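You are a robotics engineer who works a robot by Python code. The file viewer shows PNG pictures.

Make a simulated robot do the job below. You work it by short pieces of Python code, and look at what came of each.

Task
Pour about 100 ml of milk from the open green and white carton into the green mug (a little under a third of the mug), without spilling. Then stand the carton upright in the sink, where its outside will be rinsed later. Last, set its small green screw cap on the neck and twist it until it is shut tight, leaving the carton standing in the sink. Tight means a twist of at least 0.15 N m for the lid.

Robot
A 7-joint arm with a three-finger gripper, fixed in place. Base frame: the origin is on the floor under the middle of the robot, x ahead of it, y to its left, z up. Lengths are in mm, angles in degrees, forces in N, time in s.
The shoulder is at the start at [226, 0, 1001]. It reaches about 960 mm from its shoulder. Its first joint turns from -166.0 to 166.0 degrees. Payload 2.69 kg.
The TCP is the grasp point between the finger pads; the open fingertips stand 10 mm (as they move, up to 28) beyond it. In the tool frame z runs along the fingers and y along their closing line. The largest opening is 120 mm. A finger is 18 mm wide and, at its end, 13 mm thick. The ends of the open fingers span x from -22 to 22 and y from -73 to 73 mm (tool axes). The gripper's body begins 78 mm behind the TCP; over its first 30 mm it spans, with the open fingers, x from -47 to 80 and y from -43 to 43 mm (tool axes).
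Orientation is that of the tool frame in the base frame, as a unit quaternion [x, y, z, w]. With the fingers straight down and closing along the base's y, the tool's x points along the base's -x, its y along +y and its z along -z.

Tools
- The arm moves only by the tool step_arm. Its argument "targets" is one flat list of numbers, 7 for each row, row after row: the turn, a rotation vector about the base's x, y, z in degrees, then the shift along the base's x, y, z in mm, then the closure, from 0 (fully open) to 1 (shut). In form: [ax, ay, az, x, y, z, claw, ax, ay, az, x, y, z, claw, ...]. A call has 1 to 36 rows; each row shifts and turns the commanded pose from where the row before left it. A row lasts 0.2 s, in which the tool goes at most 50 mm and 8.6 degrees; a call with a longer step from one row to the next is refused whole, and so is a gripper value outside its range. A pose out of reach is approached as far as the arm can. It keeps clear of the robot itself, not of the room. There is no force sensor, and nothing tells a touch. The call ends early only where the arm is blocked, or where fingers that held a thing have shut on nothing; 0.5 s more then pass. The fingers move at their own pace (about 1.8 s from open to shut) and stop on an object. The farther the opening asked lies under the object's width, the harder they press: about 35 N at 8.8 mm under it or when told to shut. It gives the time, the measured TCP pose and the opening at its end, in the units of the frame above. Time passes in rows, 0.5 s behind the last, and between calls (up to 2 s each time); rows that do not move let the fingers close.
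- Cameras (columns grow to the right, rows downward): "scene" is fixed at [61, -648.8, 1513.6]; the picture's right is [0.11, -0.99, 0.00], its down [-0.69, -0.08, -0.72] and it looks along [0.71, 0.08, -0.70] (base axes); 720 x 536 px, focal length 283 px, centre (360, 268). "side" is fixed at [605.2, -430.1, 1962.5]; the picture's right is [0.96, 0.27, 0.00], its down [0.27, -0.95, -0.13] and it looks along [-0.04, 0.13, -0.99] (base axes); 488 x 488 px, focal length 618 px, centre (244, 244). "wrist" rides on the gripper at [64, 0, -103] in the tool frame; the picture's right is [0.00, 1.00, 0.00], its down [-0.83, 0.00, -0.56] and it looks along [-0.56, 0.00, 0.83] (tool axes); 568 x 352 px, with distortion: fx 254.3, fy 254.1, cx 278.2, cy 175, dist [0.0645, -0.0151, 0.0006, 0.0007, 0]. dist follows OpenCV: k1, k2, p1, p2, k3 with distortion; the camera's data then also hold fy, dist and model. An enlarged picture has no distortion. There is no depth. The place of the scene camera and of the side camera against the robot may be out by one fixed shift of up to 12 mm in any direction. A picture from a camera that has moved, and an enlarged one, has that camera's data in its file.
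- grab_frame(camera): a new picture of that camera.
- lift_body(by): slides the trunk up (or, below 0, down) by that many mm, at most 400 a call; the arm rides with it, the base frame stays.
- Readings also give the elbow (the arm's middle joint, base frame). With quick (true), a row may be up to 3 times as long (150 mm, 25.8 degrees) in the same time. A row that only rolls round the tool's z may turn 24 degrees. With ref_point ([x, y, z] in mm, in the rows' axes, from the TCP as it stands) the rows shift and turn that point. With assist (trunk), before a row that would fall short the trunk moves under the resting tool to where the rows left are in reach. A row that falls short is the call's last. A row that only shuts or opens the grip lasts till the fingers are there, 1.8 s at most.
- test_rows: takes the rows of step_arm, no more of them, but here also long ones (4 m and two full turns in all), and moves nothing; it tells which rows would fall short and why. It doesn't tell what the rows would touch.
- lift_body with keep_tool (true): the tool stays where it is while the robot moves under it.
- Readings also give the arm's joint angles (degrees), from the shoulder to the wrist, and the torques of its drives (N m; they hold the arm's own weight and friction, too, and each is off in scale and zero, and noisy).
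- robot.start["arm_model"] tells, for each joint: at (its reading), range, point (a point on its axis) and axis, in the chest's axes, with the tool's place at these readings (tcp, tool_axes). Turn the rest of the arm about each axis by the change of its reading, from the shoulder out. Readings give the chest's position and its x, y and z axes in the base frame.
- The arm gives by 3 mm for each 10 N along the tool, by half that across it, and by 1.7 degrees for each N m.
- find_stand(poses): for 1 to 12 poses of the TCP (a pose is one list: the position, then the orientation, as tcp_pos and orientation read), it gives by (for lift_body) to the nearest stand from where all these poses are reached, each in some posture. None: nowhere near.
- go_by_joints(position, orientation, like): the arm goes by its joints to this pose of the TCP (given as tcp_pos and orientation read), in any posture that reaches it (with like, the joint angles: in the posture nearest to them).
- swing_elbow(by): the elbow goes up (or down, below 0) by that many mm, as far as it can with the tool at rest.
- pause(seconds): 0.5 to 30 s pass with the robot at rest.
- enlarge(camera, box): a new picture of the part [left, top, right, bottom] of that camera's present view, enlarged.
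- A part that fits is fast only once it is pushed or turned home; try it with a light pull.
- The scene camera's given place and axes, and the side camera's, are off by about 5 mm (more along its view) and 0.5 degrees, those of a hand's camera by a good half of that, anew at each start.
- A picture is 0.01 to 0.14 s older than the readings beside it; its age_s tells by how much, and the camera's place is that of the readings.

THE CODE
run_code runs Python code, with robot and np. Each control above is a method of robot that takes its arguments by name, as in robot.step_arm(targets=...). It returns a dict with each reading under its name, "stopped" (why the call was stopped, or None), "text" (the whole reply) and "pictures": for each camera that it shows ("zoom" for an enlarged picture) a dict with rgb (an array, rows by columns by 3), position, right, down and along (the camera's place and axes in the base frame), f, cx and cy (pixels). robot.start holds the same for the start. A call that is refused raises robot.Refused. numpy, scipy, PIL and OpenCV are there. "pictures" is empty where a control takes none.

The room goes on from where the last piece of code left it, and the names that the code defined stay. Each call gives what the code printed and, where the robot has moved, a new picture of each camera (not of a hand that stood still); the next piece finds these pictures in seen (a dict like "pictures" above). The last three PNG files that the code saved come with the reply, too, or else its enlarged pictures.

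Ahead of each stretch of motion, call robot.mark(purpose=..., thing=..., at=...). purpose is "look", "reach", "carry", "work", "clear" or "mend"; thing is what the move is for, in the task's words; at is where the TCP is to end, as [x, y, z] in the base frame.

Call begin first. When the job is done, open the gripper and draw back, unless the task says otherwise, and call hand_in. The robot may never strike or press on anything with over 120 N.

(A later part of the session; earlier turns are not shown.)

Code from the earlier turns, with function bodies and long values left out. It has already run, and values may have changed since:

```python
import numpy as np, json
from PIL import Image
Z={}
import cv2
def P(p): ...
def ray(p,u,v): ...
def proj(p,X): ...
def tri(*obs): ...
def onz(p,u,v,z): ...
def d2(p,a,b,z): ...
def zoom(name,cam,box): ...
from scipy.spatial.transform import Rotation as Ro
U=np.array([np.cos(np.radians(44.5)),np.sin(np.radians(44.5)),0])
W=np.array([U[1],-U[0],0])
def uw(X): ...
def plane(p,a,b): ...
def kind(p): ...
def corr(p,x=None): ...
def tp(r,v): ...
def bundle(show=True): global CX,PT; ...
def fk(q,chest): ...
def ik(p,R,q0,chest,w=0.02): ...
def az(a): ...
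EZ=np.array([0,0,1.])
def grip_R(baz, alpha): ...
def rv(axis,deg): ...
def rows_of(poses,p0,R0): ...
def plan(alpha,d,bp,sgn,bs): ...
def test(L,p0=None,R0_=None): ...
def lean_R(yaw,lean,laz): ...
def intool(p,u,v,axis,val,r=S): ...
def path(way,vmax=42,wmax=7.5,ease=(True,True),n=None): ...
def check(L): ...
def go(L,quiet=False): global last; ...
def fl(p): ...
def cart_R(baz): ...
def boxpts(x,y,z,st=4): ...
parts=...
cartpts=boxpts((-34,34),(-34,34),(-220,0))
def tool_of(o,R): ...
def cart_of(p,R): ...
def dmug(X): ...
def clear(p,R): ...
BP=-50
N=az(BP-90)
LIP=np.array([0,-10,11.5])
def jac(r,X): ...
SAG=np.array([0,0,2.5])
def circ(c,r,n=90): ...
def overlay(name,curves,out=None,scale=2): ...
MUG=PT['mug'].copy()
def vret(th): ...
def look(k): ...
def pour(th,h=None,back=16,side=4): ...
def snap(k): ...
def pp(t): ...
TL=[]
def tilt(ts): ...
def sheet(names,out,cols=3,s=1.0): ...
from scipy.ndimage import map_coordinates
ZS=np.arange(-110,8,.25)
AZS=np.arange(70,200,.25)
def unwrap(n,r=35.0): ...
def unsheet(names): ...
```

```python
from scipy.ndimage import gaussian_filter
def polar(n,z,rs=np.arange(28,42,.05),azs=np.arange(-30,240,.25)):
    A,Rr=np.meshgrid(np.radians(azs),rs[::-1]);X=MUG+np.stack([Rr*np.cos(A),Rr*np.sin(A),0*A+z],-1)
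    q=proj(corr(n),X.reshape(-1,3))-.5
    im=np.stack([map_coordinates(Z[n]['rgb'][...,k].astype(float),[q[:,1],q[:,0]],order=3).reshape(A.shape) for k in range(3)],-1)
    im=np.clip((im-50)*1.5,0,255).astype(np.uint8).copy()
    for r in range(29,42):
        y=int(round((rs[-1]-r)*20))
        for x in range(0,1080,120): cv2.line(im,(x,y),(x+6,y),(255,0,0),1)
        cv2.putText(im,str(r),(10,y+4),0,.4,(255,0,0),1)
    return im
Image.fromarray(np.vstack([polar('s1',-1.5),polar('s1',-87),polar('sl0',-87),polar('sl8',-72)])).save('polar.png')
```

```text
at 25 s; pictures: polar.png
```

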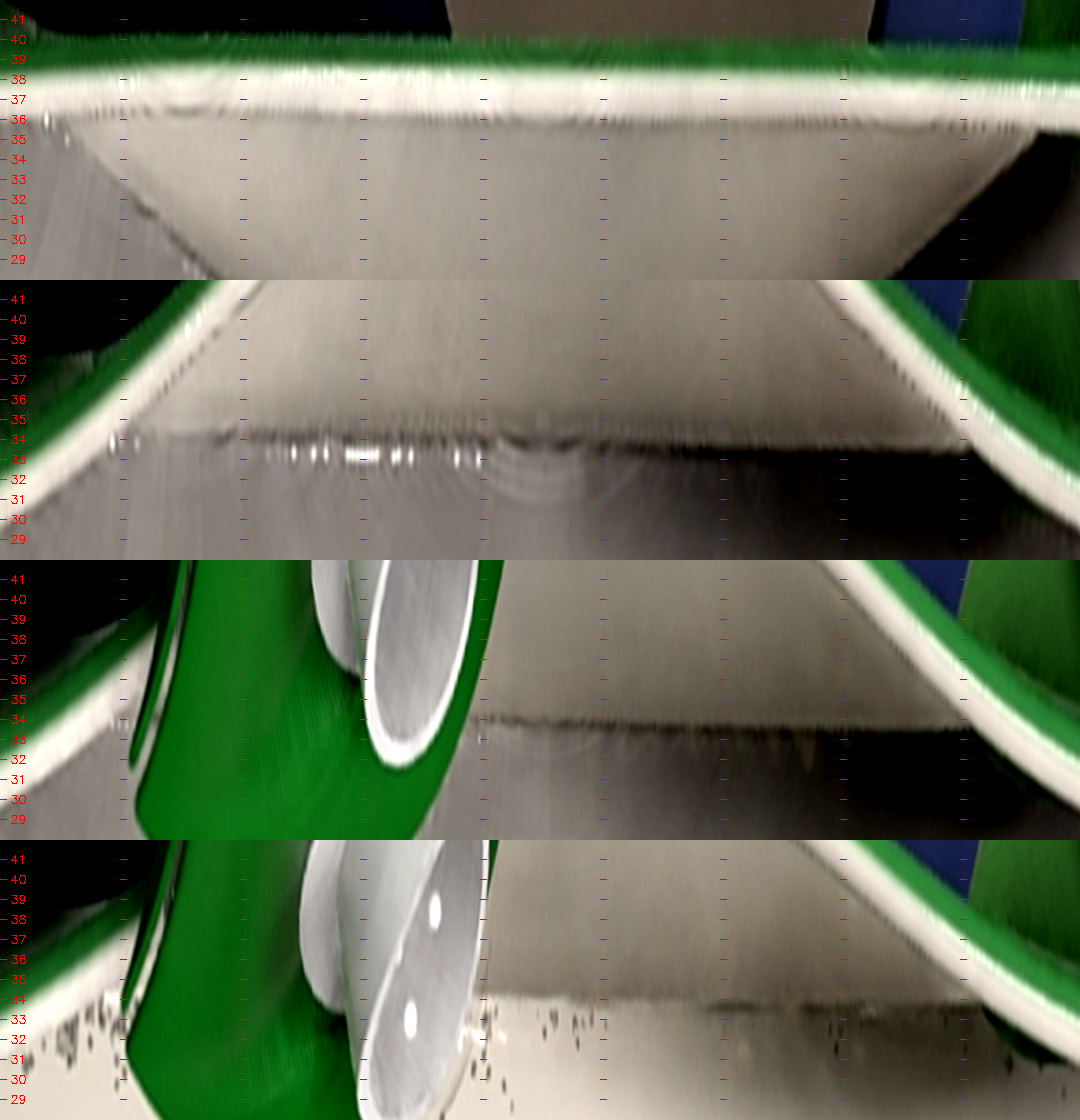

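```python
zs=np.arange(-98,-45,.25);A_,Z_=np.meshgrid(np.radians(np.arange(97,121,.5)),zs)
qq=proj(corr('sl8'),(MUG+np.stack([35*np.cos(A_),35*np.sin(A_),Z_],-1)).reshape(-1,3))-.5
def level(rgb):
    g=map_coordinates(rgb[...,1].astype(float),[qq[:,1],qq[:,0]],order=1).reshape(A_.shape)
    pr=np.minimum(np.median(g,1),205);d=-gaussian_filter(pr,4,order=1);return zs[np.argmax(d)]
def ml(a):
    d=(a+94)*27.2/31.2;return np.pi*(33.9+d/87)**2*d/1000
print([(n,level(Z[n]['rgb']),round(ml(level(Z[n]['rgb'])))) for n in ['sl%d'%i for i in range(3,9)]])
assert abs(level(Z['sl8']['rgb'])+77)<1.5 and abs(level(Z['sl6']['rgb'])+79)<1.5
k=[9]
def read():
    n='sl%d'%k[0];k[0]+=1;Z[n]=robot.enlarge(camera='side',box=[205,200,286,281])['pictures']['zoom'];v=ml(level(Z[n]['rgb']));print(n,round(v,1));return v
tilt([73.5,76.5,77.9]);v=read()
for t in (78.3,78.7,79.0):
    if v>82: break
    tilt([t]);v=read()
for i in range(7):
    if v>91.5: break
    v=read()
tilt([75.5,72,70]);read();snap(30)
sheet(['sl%d'%i for i in range(9,k[0])],'sheet_s',cols=4,s=.7);Image.fromarray(Z['cl30']['rgb']).save('cl30.png')
```

```text
[('sl3', np.float64(-90.5), 11), ('sl4', np.float64(-88.0), 19), ('sl5', np.float64(-83.5), 33), ('sl6', np.float64(-80.0), 44), ('sl7', np.float64(-77.75), 52), ('sl8', np.float64(-78.0), 51)]
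(25.9, [73.5, 76.5, 77.9], 77.72) [1.36, 13.21, 7.99, 0.41, -1.04, -3.87, 0.49]
sl9 55.7
(26.7, [78.3], 78.21) [0.57, 12.24, 7.22, 0.01, -1.06, -4.0, 0.46]
sl10 62.9
(27.3, [78.7], 78.63) [1.38, 12.31, 7.17, 0.57, -1.11, -3.93, 0.54]
sl11 71.0
(28.0, [79.0], 79.12) [1.23, 12.07, 7.12, 0.65, -0.98, -3.97, 0.47]
sl12 75.0
sl13 80.7
sl14 81.5
sl15 82.3
sl16 84.7
sl17 86.3
sl18 87.2
sl19 84.7
(30.2, [75.5, 72, 70], 69.96) [0.79, 12.66, 8.05, -0.74, -1.46, -3.74, 0.54]
sl20 92.0
at 31 s; pictures: scene, wrist, side, sheet_s.png, cl30.png
```

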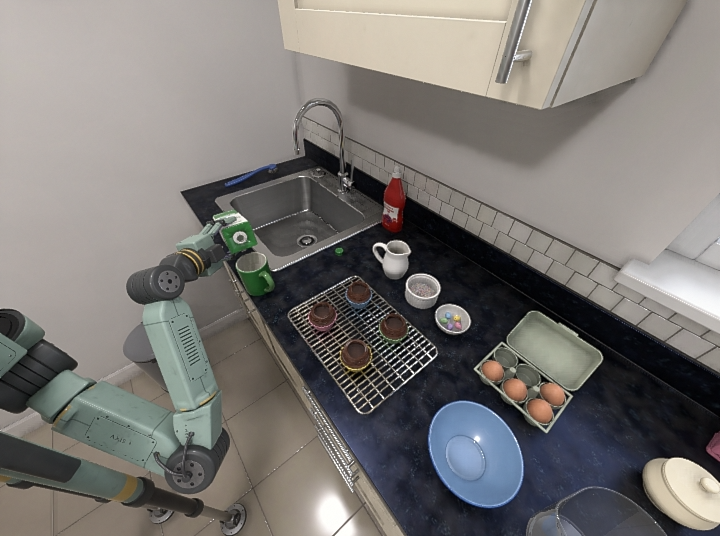

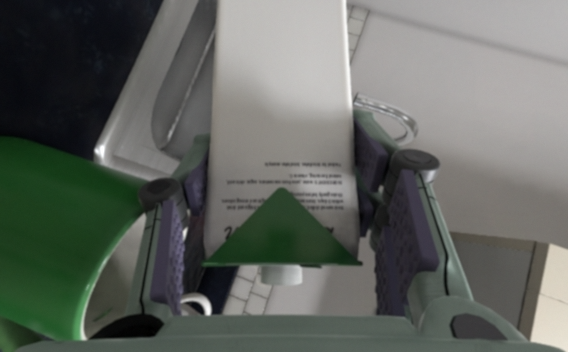

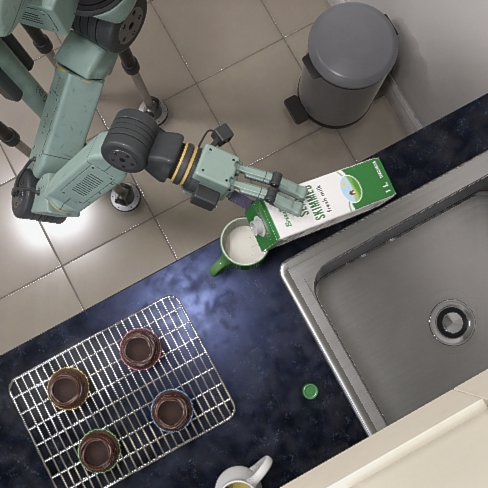

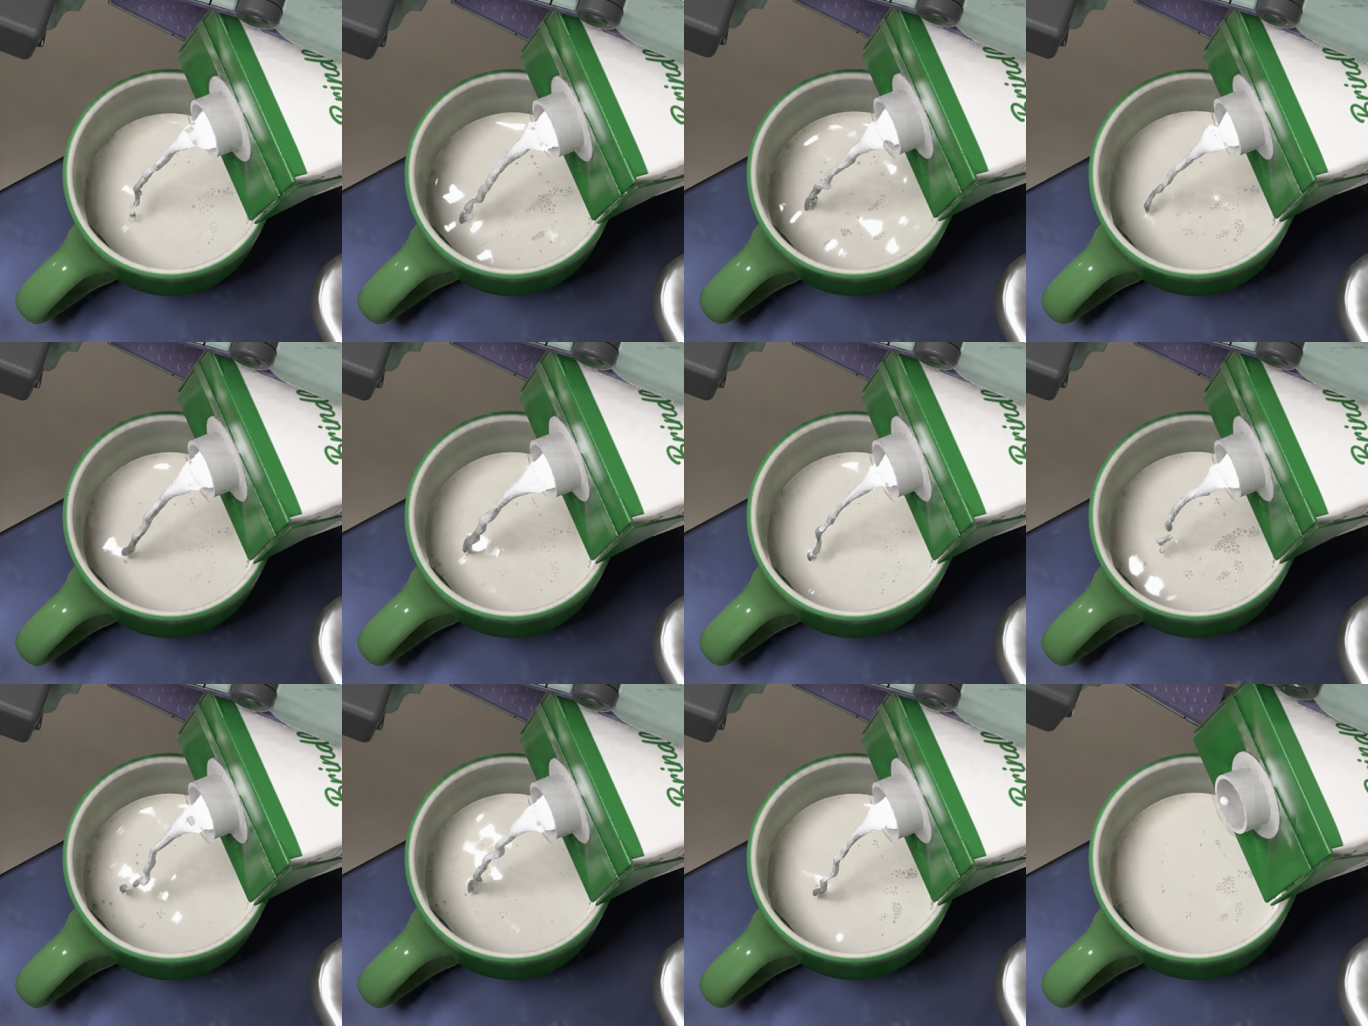

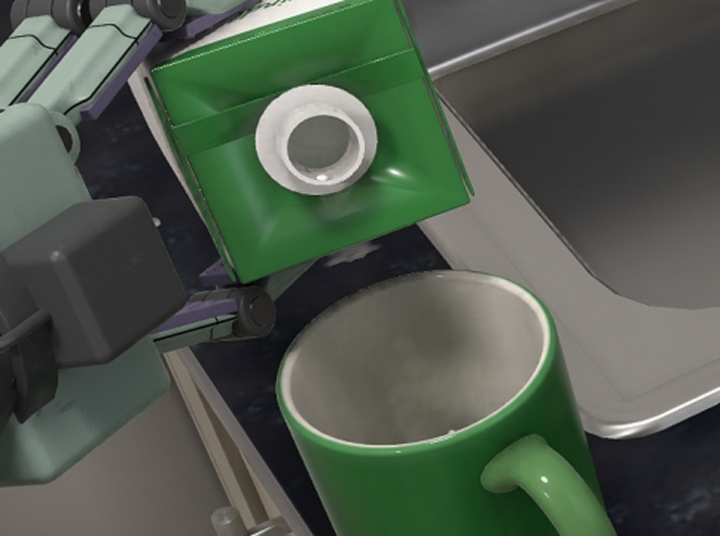

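```python
read();read()
o,Rc=cart_of(np.array(last['tcp_pos']),Ro.from_quat(last['orientation']))
e=o+Rc.apply([0,-33,-220]);print('low edge',e,proj(corr('cl30'),e),proj(corr('cl30'),[e[0],e[1],911]),'patch on counter',onz(corr('cl30'),350,252,911),onz(corr('cl30'),325,262,911),onz(corr('cl30'),378,243,911))
zoom('m1','scene',[236,250,276,280]);zoom('m2','scene',[229,240,259,262])
overlay('m1',[circ(MUG-EZ*60,34.5,180),circ(MUG-EZ*64,34.5,180),circ(MUG,37,180)])
n='sl%d'%(k[0]-1)
Image.fromarray(np.vstack([polar(n,-1.5),polar('sl0',-87),polar('sl8',-72.5),polar(n,-61)])).save('polar.png')
```

```text
sl21 92.0
sl22 92.0
low edge [ 730.3 -162.7  964.6] [[235.4  89.9]] [[280.7 206.6]] patch on counter [ 708.7 -198.7  911. ] [ 702.3 -192.   911. ] [ 714.7 -206.7  911. ]
at 31 s; pictures: m2.png, ov_m1.png, polar.png
```

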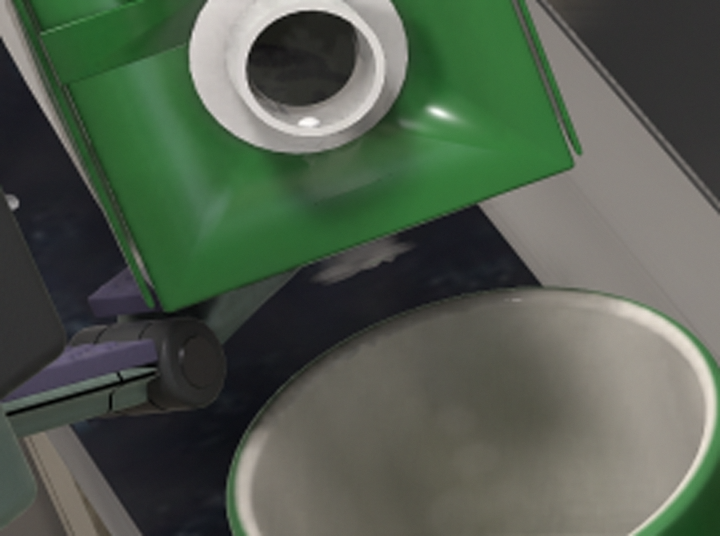

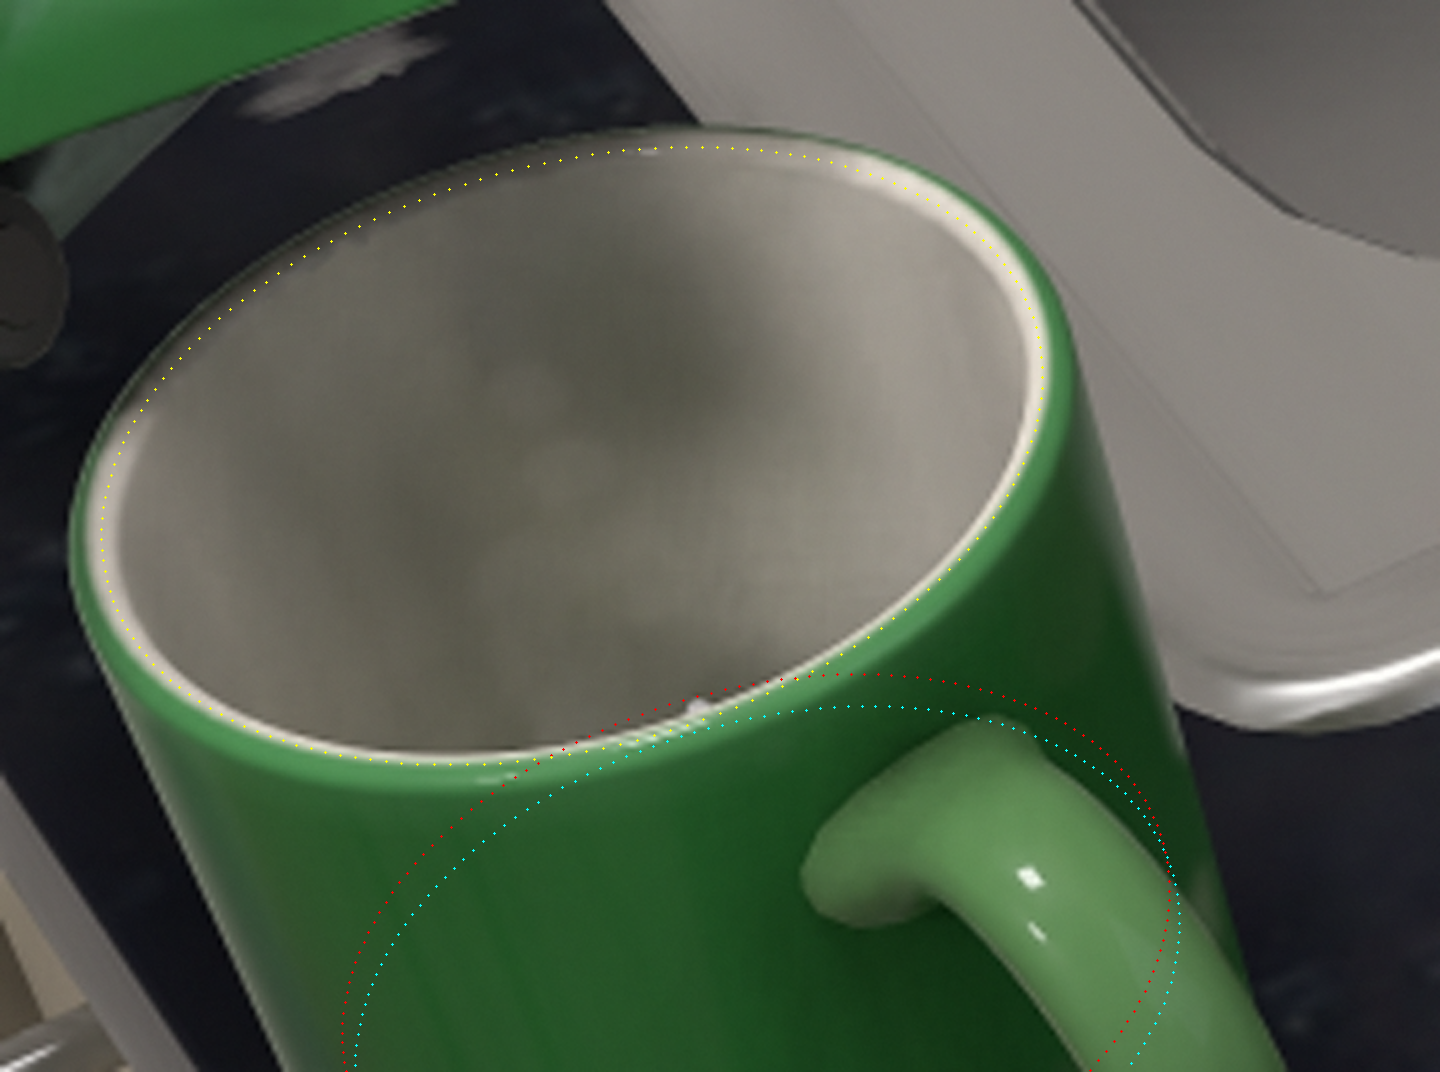

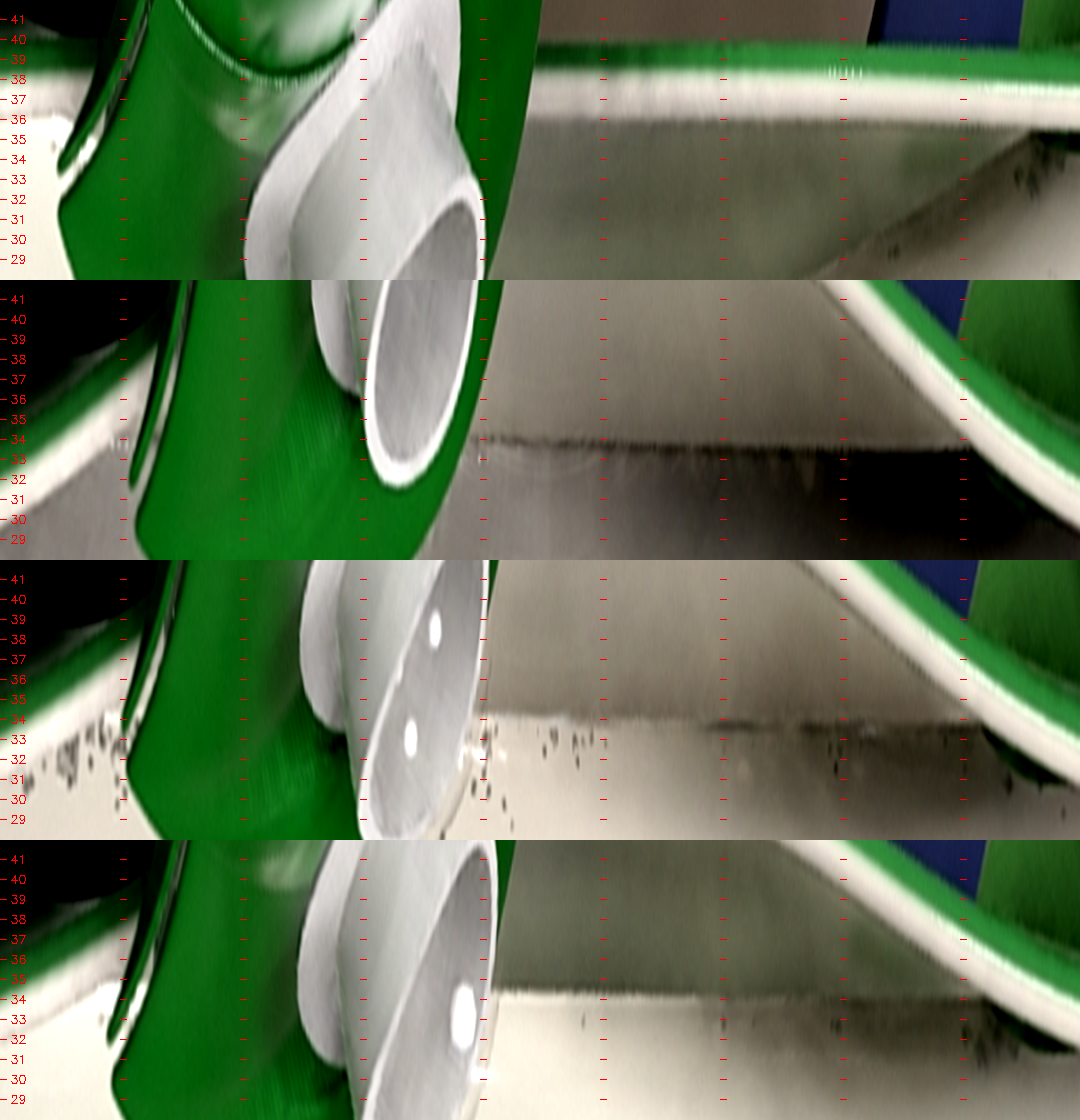

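```python
tilt([73.5,77,79.2]);read()
tilt([76,72,68,65]);read();read();snap(31)
Image.fromarray(Z['cl31']['rgb']).save('cl31.png');Image.fromarray(Z['sl31']['rgb']).save('sl31.png')
```

```text
(31.8, [73.5, 77, 79.2], 79.37) [1.05, 12.26, 7.06, 0.6, -1.04, -3.84, 0.44]
sl23 92.0
(33.2, [76, 72, 68, 65], 65.12) [0.83, 13.23, 8.26, -1.42, -1.62, -3.63, 0.53]
sl24 96.9
sl25 96.1
at 34 s; pictures: scene, wrist, side, cl31.png, sl31.png
```

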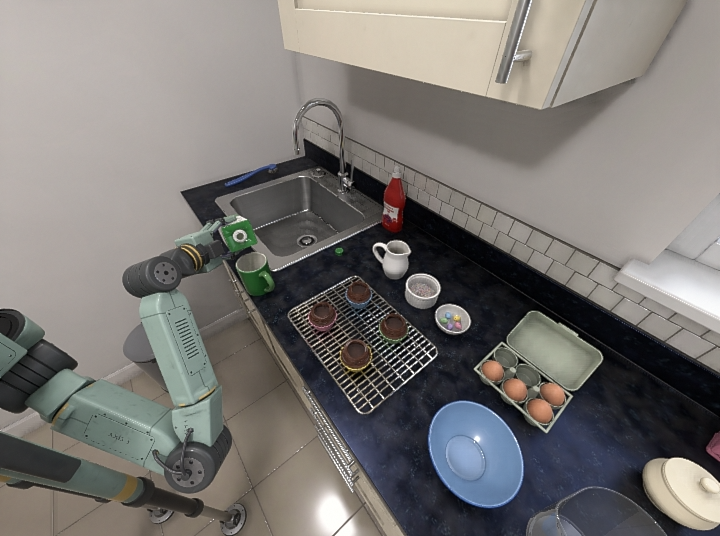

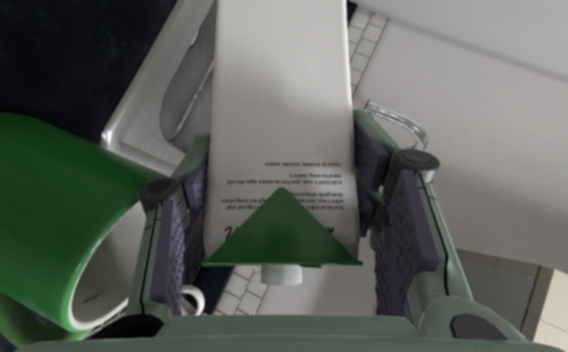

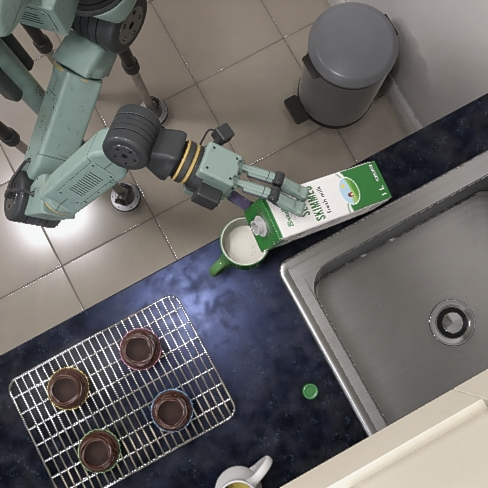

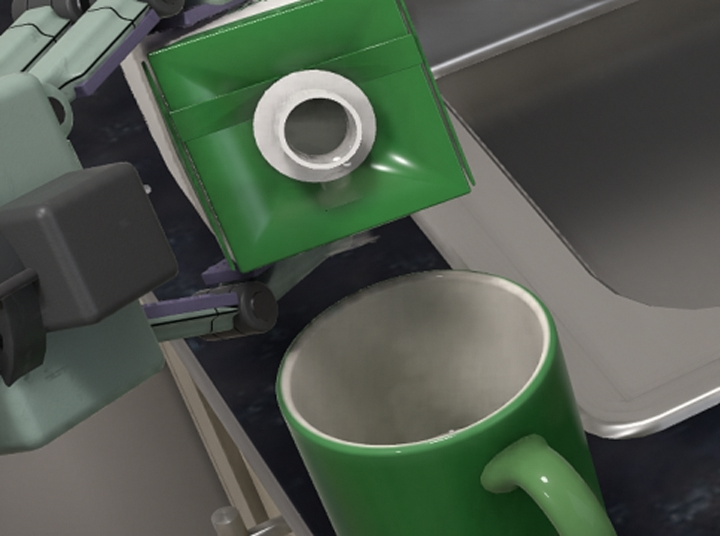

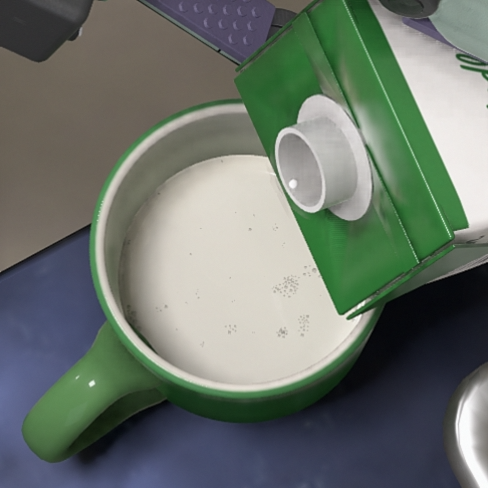

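```python
read();zoom('m3','scene',[236,250,276,280])
a=[cv2.resize(Z[n]['rgb'][300:400,240:440],None,fx=5,fy=5,interpolation=cv2.INTER_CUBIC) for n in ('m1','m3')]
Image.fromarray(np.vstack(a)).save('cmp.png')
n='sl%d'%(k[0]-1)
Image.fromarray(np.vstack([polar(n,-1.5),polar(n,-57),polar(n,-60),polar(n,-64)])).save('polar.png')
```

```text
sl26 96.1
at 34 s; pictures: m3.png, cmp.png, polar.png
```

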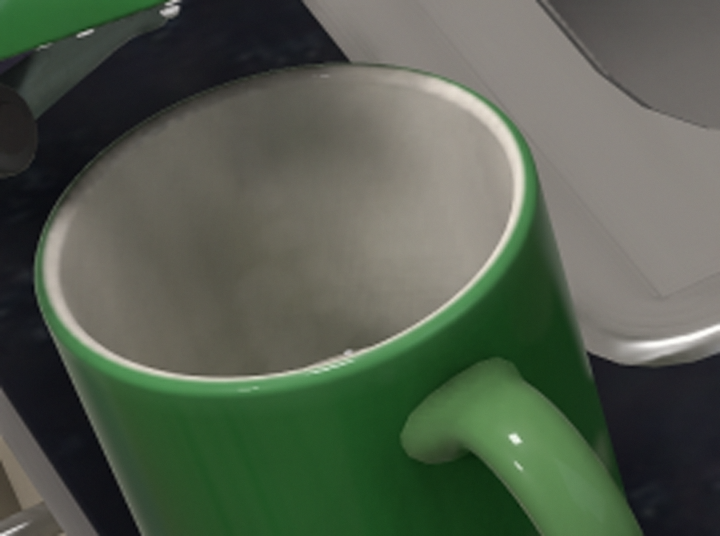

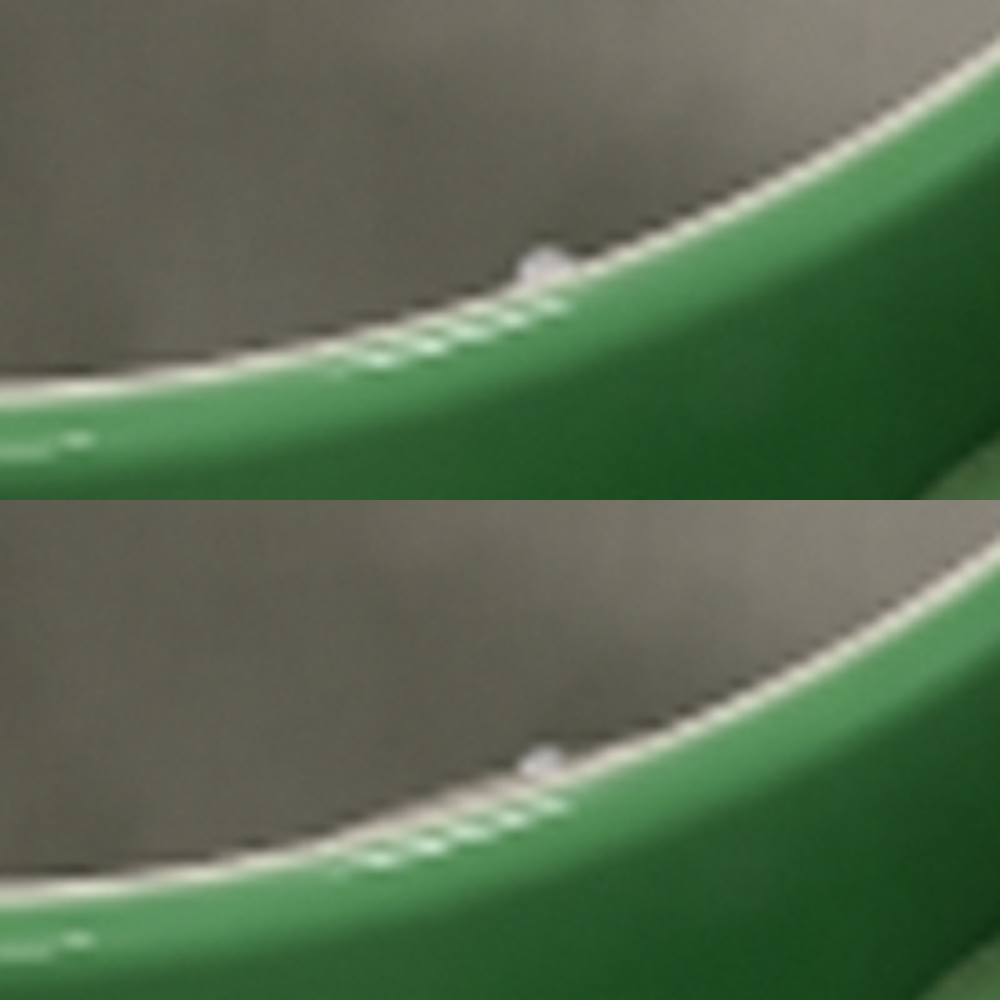

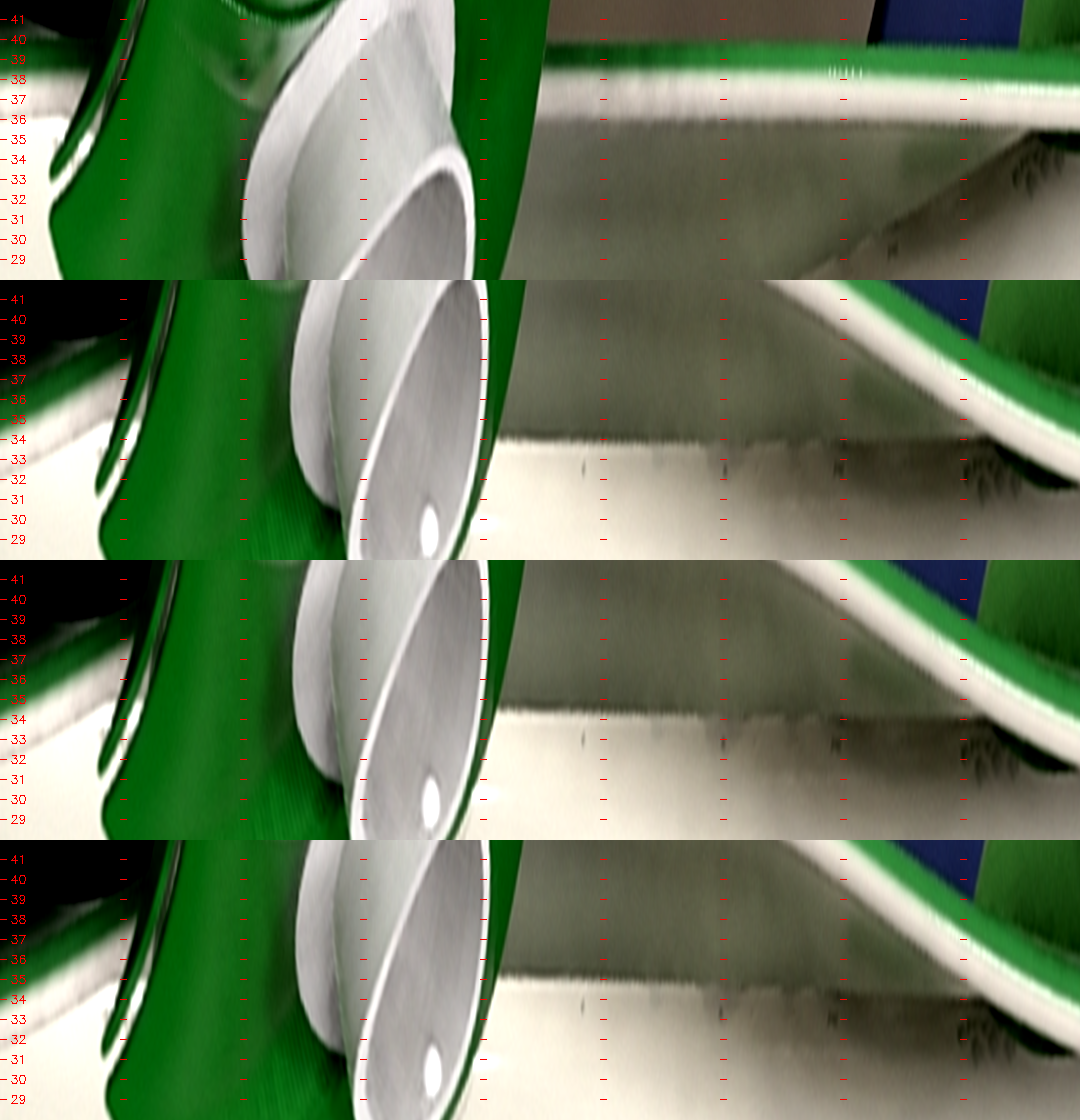

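```python
c3=corr('s3');print('rim inner',[uw(onz(c3,*q,914)) for q in [(207,235),(320,440),(240,176),(440,67)]],'floor',[uw(onz(c3,*q,740)) for q in [(250,194),(400,109)]],'drain',uw(PT['drain']))
print('far floor edge', [uw(onz(corr('c10'),450,117,z)) for z in (738,744)],[uw(onz(corr('w1'),375,248,z)) for z in (738,744)])
print('back floor edge', [uw(onz(corr('c10'),680,98,z)) for z in (738,744)],[uw(onz(corr('w1'),150,202,z)) for z in (738,744)])
SK=U*338+W*763;BS=-45.5
def sinkpose(zb): return tool_of(SK+EZ*(zb+220)+SAG,cart_R(BS))+(1.,)
def dsink(X):
    u=X@U;w=X@W;inside=np.minimum(np.minimum(u-253,716-u),w-704)
    return np.hypot(np.maximum(inside,0),np.maximum(X[:,2]-915,0)).min()
def clear2(p,R):
    o,Rc=cart_of(p,R);C=o+Rc.apply(cartpts)
    return dict(cart=round(dsink(C)),**{k:round(dsink(p+R.apply(v))) for k,v in parts.items()})
p45=pour(45);p45=(p45[0]+[8,2,10],p45[1],1.)
way=[p45,tool_of(U*275+W*690+EZ*1160,rv(az(-47),18)*cart_R(-47))+(1.,),tool_of(U*332+W*755+EZ*1155,rv(az(-46),2)*cart_R(-46))+(1.,),sinkpose(890),sinkpose(765)]
L=path(way,vmax=28,wmax=5.5)
for p,R,c in L:
    a=clear(p-SAG,R);print(p,a['tilt'],'mug',min(v for k_,v in a.items() if k_ not in('tilt','zmin')),clear2(p-SAG,R))
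print(clear2(sinkpose(736)[0]-SAG,sinkpose(736)[1]))
print(check(L+[sinkpose(735)]))
```

```text
rim inner [array([252.9, 741.1, 914. ]), array([253.2, 977.5, 914. ]), array([313.7, 703.3, 914. ]), array([559.3, 702. , 914. ])] floor [array([345.1, 723.7, 740. ]), array([560.5, 719.3, 740. ])] drain [486.4 918.5 738.2]
far floor edge [array([696.7, 877.5, 738. ]), array([688.1, 874.6, 744. ])] [array([703.4, 978. , 738. ]), array([698.3, 969.6, 744. ])]
back floor edge [array([ 598.9, 1053.1,  738. ]), array([ 591. , 1048.8,  744. ])] [array([ 529.9, 1060.4,  738. ]), array([ 527., 1051.,  744.])]
[ 598.  -250.  1062.1] 63.1 mug 10 {'cart': 33, 'f1': 88, 'k1': 101, 'p1': 111, 'body': 124, 'box': 165, 'cam': 132, 'wr': 136}
[ 598.3 -250.2 1069.4] 59.4 mug 16 {'cart': 31, 'f1': 96, 'k1': 110, 'p1': 121, 'body': 135, 'box': 177, 'cam': 141, 'wr': 150}
[ 599.2 -250.5 1079.2] 54.0 mug 23 {'cart': 29, 'f1': 106, 'k1': 123, 'p1': 135, 'body': 150, 'box': 194, 'cam': 153, 'wr': 168}
[ 600.5 -251.1 1088.1] 48.7 mug 29 {'cart': 27, 'f1': 116, 'k1': 135, 'p1': 148, 'body': 165, 'box': 210, 'cam': 163, 'wr': 186}
[ 602.7 -252.  1095.7] 43.4 mug 36 {'cart': 24, 'f1': 125, 'k1': 146, 'p1': 160, 'body': 178, 'box': 224, 'cam': 173, 'wr': 202}
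[ 610.5 -255.3 1103.3] 38.0 mug 45 {'cart': 23, 'f1': 135, 'k1': 158, 'p1': 172, 'body': 191, 'box': 237, 'cam': 183, 'wr': 218}
[ 624.  -260.6 1110.6] 32.7 mug 54 {'cart': 24, 'f1': 144, 'k1': 169, 'p1': 184, 'body': 203, 'box': 250, 'cam': 192, 'wr': 233}
[ 641.2 -267.  1116.7] 27.4 mug 58 {'cart': 24, 'f1': 153, 'k1': 180, 'p1': 195, 'body': 215, 'box': 261, 'cam': 200, 'wr': 247}
[ 660.4 -273.4 1120.7] 22.1 mug 64 {'cart': 24, 'f1': 160, 'k1': 188, 'p1': 203, 'body': 224, 'box': 270, 'cam': 207, 'wr': 258}
[ 680.3 -278.8 1121.7] 16.8 mug 71 {'cart': 22, 'f1': 165, 'k1': 194, 'p1': 209, 'body': 230, 'box': 275, 'cam': 210, 'wr': 266}
[ 704.8 -283.4 1120.9] 11.5 mug 85 {'cart': 20, 'f1': 168, 'k1': 198, 'p1': 213, 'body': 234, 'box': 278, 'cam': 211, 'wr': 272}
[ 731.6 -287.8 1119. ] 6.2 mug 103 {'cart': 19, 'f1': 172, 'k1': 201, 'p1': 216, 'body': 236, 'box': 279, 'cam': 211, 'wr': 276}
[ 756.  -292.5 1111.4] 1.4 mug 120 {'cart': 23, 'f1': 170, 'k1': 198, 'p1': 212, 'body': 233, 'box': 273, 'cam': 205, 'wr': 273}
[ 761.6 -294.1 1084.9] 0.2 mug 124 {'cart': 24, 'f1': 145, 'k1': 173, 'p1': 187, 'body': 207, 'box': 247, 'cam': 179, 'wr': 247}
[ 762.3 -294.4 1057.7] 0.0 mug 112 {'cart': 25, 'f1': 119, 'k1': 147, 'p1': 160, 'body': 180, 'box': 220, 'cam': 152, 'wr': 220}
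[ 762.3 -294.4 1030.5] 0.0 mug 99 {'cart': 25, 'f1': 94, 'k1': 120, 'p1': 133, 'body': 153, 'box': 192, 'cam': 125, 'wr': 193}
[ 762.3 -294.4 1003.3] 0.0 mug 90 {'cart': 25, 'f1': 69, 'k1': 93, 'p1': 106, 'body': 125, 'box': 165, 'cam': 98, 'wr': 166}
[ 762.3 -294.4  976.1] 0.0 mug 80 {'cart': 25, 'f1': 47, 'k1': 67, 'p1': 79, 'body': 98, 'box': 138, 'cam': 70, 'wr': 138}
[ 762.3 -294.4  957. ] 0.0 mug 70 {'cart': 25, 'f1': 37, 'k1': 49, 'p1': 60, 'body': 79, 'box': 119, 'cam': 51, 'wr': 119}
[ 762.3 -294.4  947.5] 0.0 mug 66 {'cart': 25, 'f1': 35, 'k1': 40, 'p1': 50, 'body': 70, 'box': 109, 'cam': 42, 'wr': 110}
{'cart': 25, 'f1': 22, 'k1': 18, 'p1': 22, 'body': 41, 'box': 80, 'cam': 13, 'wr': 81}
every row is in reach
at 34 s; pictures: scene, wrist, side
```

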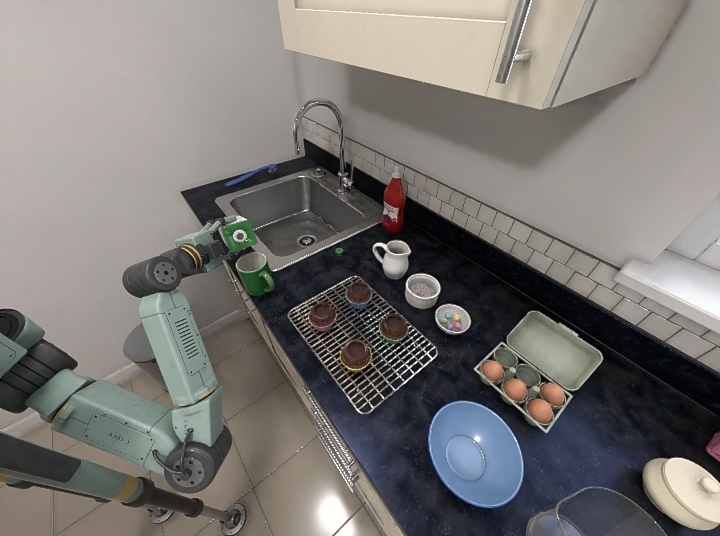

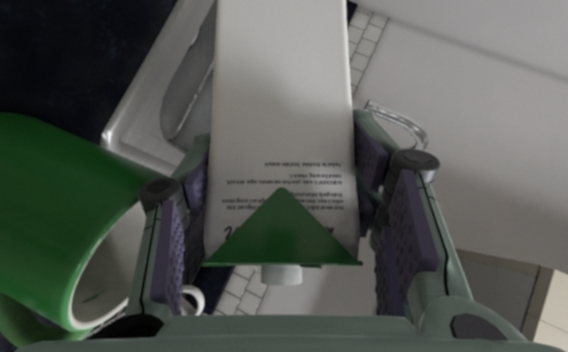

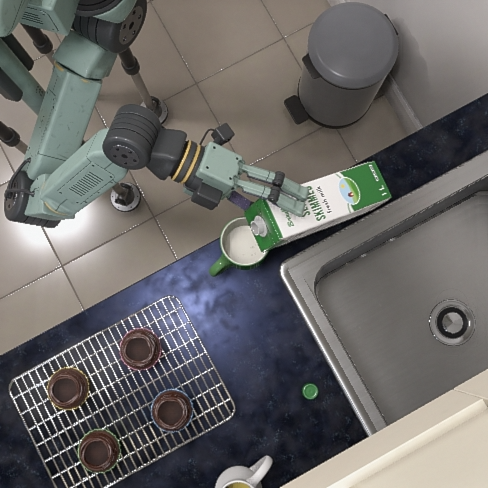

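```python
def armclear(r):
    js=fk(np.array(r['joint angles']),np.array(r['chest position']))[2]
    X=np.vstack([np.linspace(js[1],js[3],30),np.linspace(js[3],js[5],30)])
    return round(np.hypot(np.maximum(572-X@W,0),np.maximum(X[:,2]-911,0)).min()),round(dmug(X))
robot.mark(purpose='carry',thing='carton to the sink',at=fl(sinkpose(738)[0]))
L=path(way[:3]+[sinkpose(900),sinkpose(845)],vmax=28,wmax=5.5)
r=go(L);print(armclear(r))
zoom('s10','side',[200,130,420,350]);zoom('c12','scene',[170,160,330,300]);
```

```text
t: 37.9
tcp_pos: [762.8, -295.7, 1026.5]
orientation: [0.365, 0.856, -0.132, 0.341]
opening: 66.0
joint angles: [77.7, 104.2, -71.3, 103.6, -112.3, 90.4, -108.6]
joint torques: [1.29, 18.95, 12.48, -3.87, -2.53, -0.71, 0.2]
elbow: [329.3, -329.9, 1100.9]
joints allow a turn about the tool's z of: [300.0, -60.0]
trunk travel left (down, up): [-578.0, 36.0]
chest position: [125.7, 0.4, 1001.5]
chest axes: [[1.0, 0.0, -0.0007], [0.0, 1.0, 0.0003], [0.0007, -0.0003, 1.0]]
err [ 0.5 -1.3 -1. ] [0.9, -1.1, -0.16]
(216, 153)
at 38 s; pictures: scene, wrist, side, s10.png, c12.png
```

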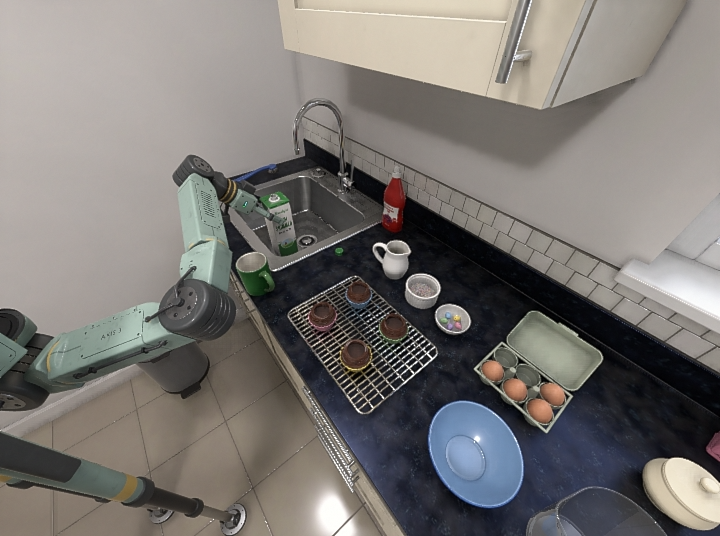

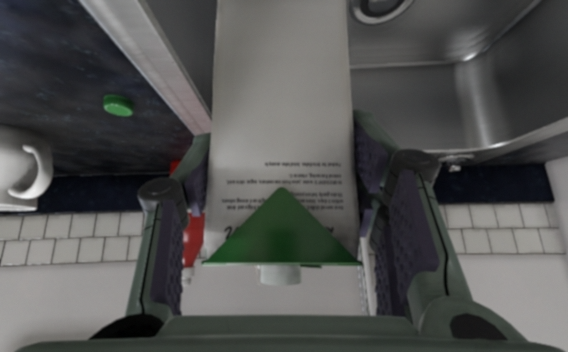

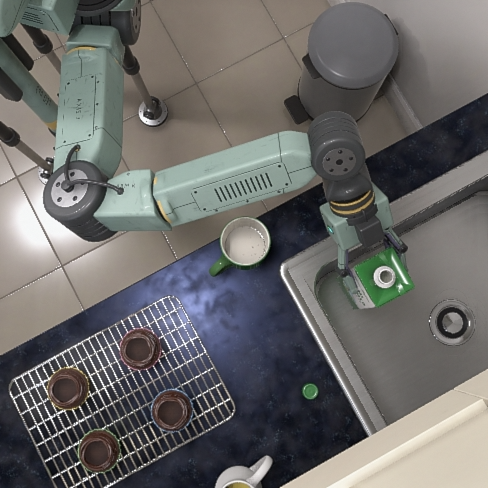

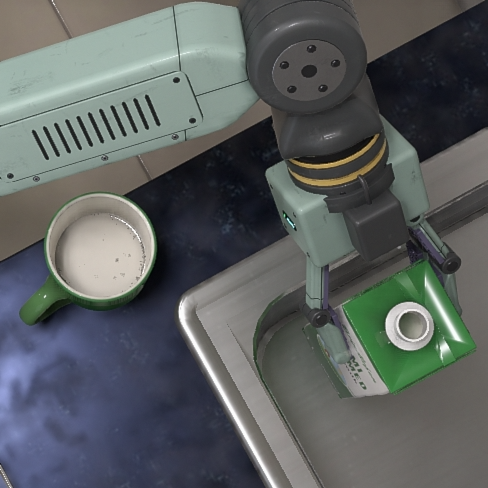

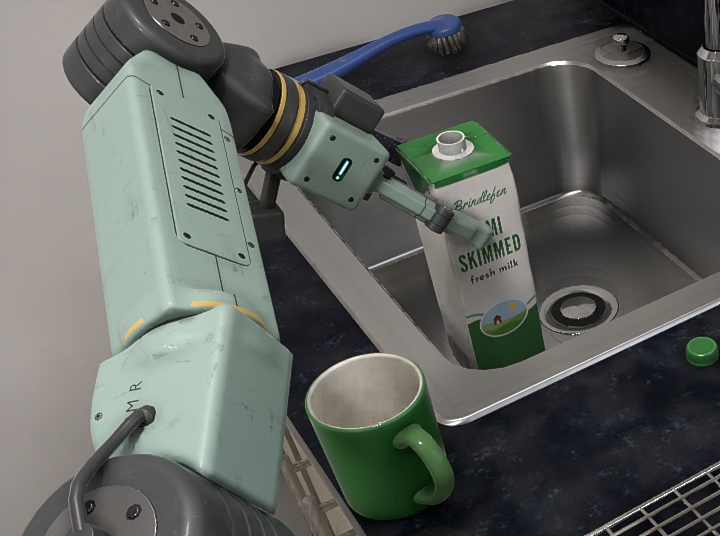

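```python
zoom('w8','wrist',[70,75,170,137]);S2=last
def cinfo(r):
    o,Rc=cart_of(np.array(r['tcp_pos']),Ro.from_quat(r['orientation']));b=o+Rc.apply([0,0,-220])
    print('bottom',uw(b),'axis uw deg',np.degrees([Rc.apply(EZ)@U,Rc.apply(EZ)@W]).round(2).tolist(),r['joint torques'],r['opening'])
r=go(path([sinkpose(749)],vmax=24));cinfo(r);print(armclear(r))
zoom('s11','side',[290,200,420,330]);zoom('c13','scene',[210,190,330,290]);
```

```text
t: 39.5
tcp_pos: [760.8, -294.6, 930.5]
orientation: [0.363, 0.859, -0.141, 0.333]
opening: 66.0
joint angles: [78.8, 97.9, -80.0, 109.8, -120.5, 86.9, -103.3]
joint torques: [1.07, 19.6, 13.3, -3.03, -2.61, -0.44, 0.12]
elbow: [328.5, -340.9, 1054.9]
joints allow a turn about the tool's z of: [310.0, -70.0]
trunk travel left (down, up): [-578.0, 36.0]
chest position: [125.6, 0.4, 1001.3]
chest axes: [[1.0, 0.0, -0.0006], [0.0, 1.0, 0.0003], [0.0006, -0.0003, 1.0]]
err [-1.5 -0.2 -1. ] [0.32, 0.21, -0.31]
bottom [336.9 760.9 750.4] axis uw deg [-0.08, 0.37] [1.07, 19.6, 13.3, -3.03, -2.61, -0.44, 0.12] 66.0
(173, 88)
at 40 s; pictures: scene, wrist, side, w8.png, s11.png, c13.png
```

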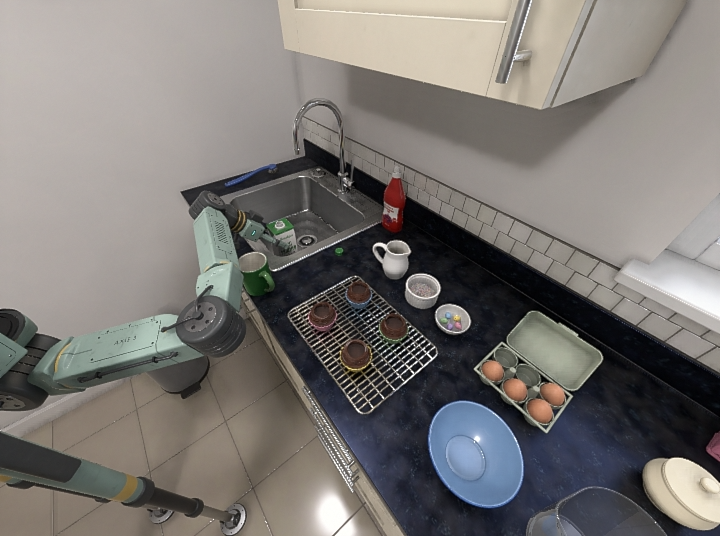

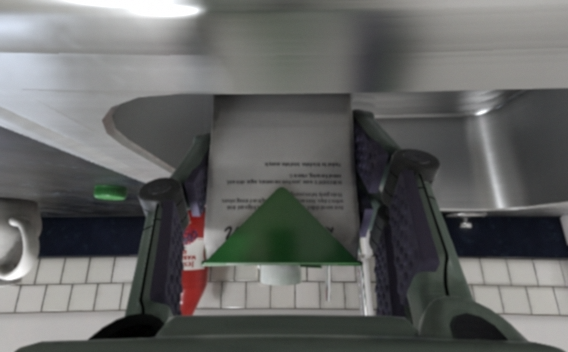

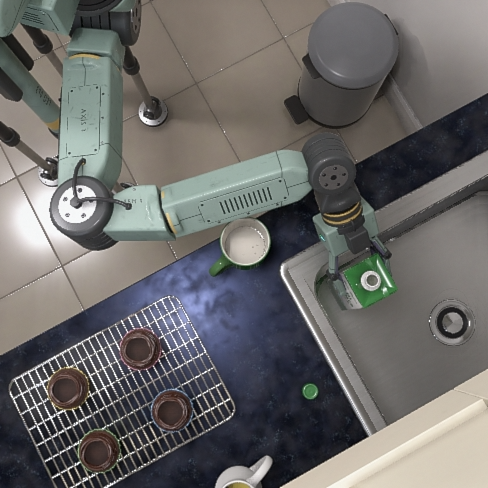

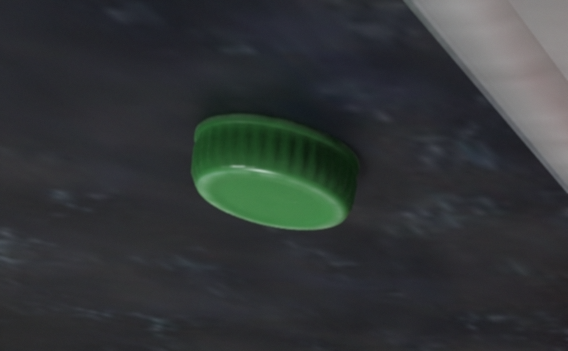

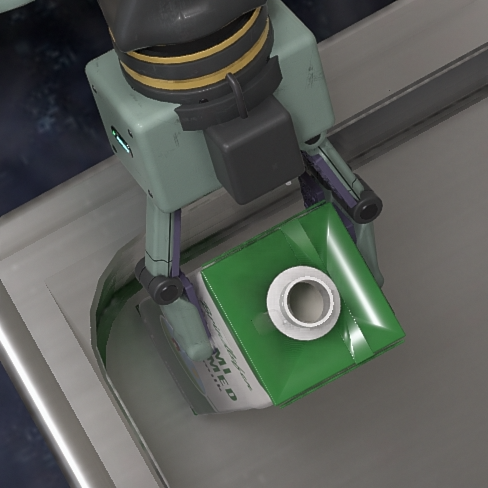

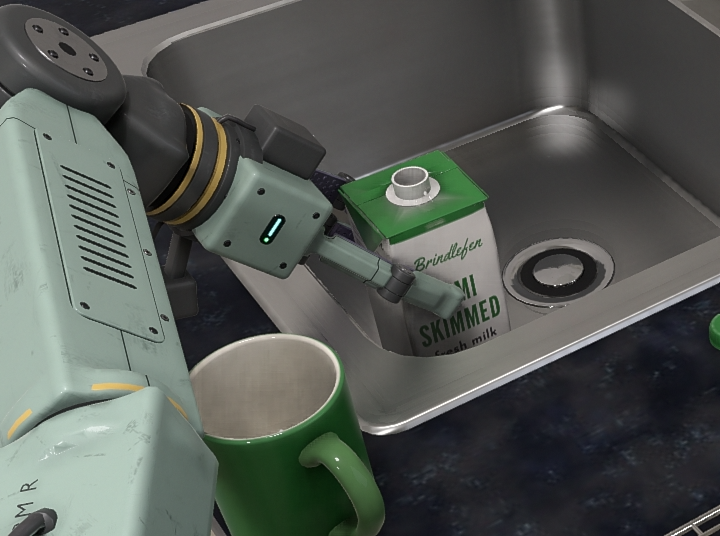

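```python
zoom('w9','wrist',[60,160,160,222]);S3=last
r=go([sinkpose(745),sinkpose(741.5),sinkpose(739)],quiet=True);cinfo(r)
for zb in (736,733):
    if r['joint torques'][4]>-1.75: break
    r=go([sinkpose(zb)],quiet=True);cinfo(r)
print(r['text'],armclear(r))
zoom('s11','side',[290,200,420,330]);zoom('c13','scene',[210,190,330,290]);
```

```text
bottom [338.9 760.1 740.8] axis uw deg [-0.08, 0.37] [0.48, 19.58, 12.8, -2.77, -2.55, -0.35, 0.22] 66.0
bottom [339.5 761.2 740.7] axis uw deg [-0.17, 0.14] [1.85, 16.86, 9.55, -3.0, -1.79, -0.04, 0.23] 66.0
bottom [339.5 761.4 740.6] axis uw deg [-0.08, -0.02] [1.31, 14.8, 6.94, -2.79, -0.53, 0.2, 0.18] 66.0
t: 41.3
tcp_pos: [762.1, -292.3, 920.6]
orientation: [0.362, 0.858, -0.142, 0.336]
opening: 66.0
joint angles: [78.6, 97.3, -81.2, 110.3, -121.8, 86.3, -102.4]
joint torques: [1.31, 14.8, 6.94, -2.79, -0.53, 0.2, 0.18]
elbow: [328.8, -345.8, 1053.9]
joints allow a turn about the tool's z of: [310.0, -70.0]
trunk travel left (down, up): [-578.0, 36.0]
chest position: [125.6, -0.5, 1001.2]
chest axes: [[1.0, 0.0, 0.0004], [0.0, 1.0, -0.0002], [-0.0004, 0.0002, 1.0]] (166, 81)
at 41 s; pictures: scene, wrist, side, w9.png, s11.png, c13.png
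```

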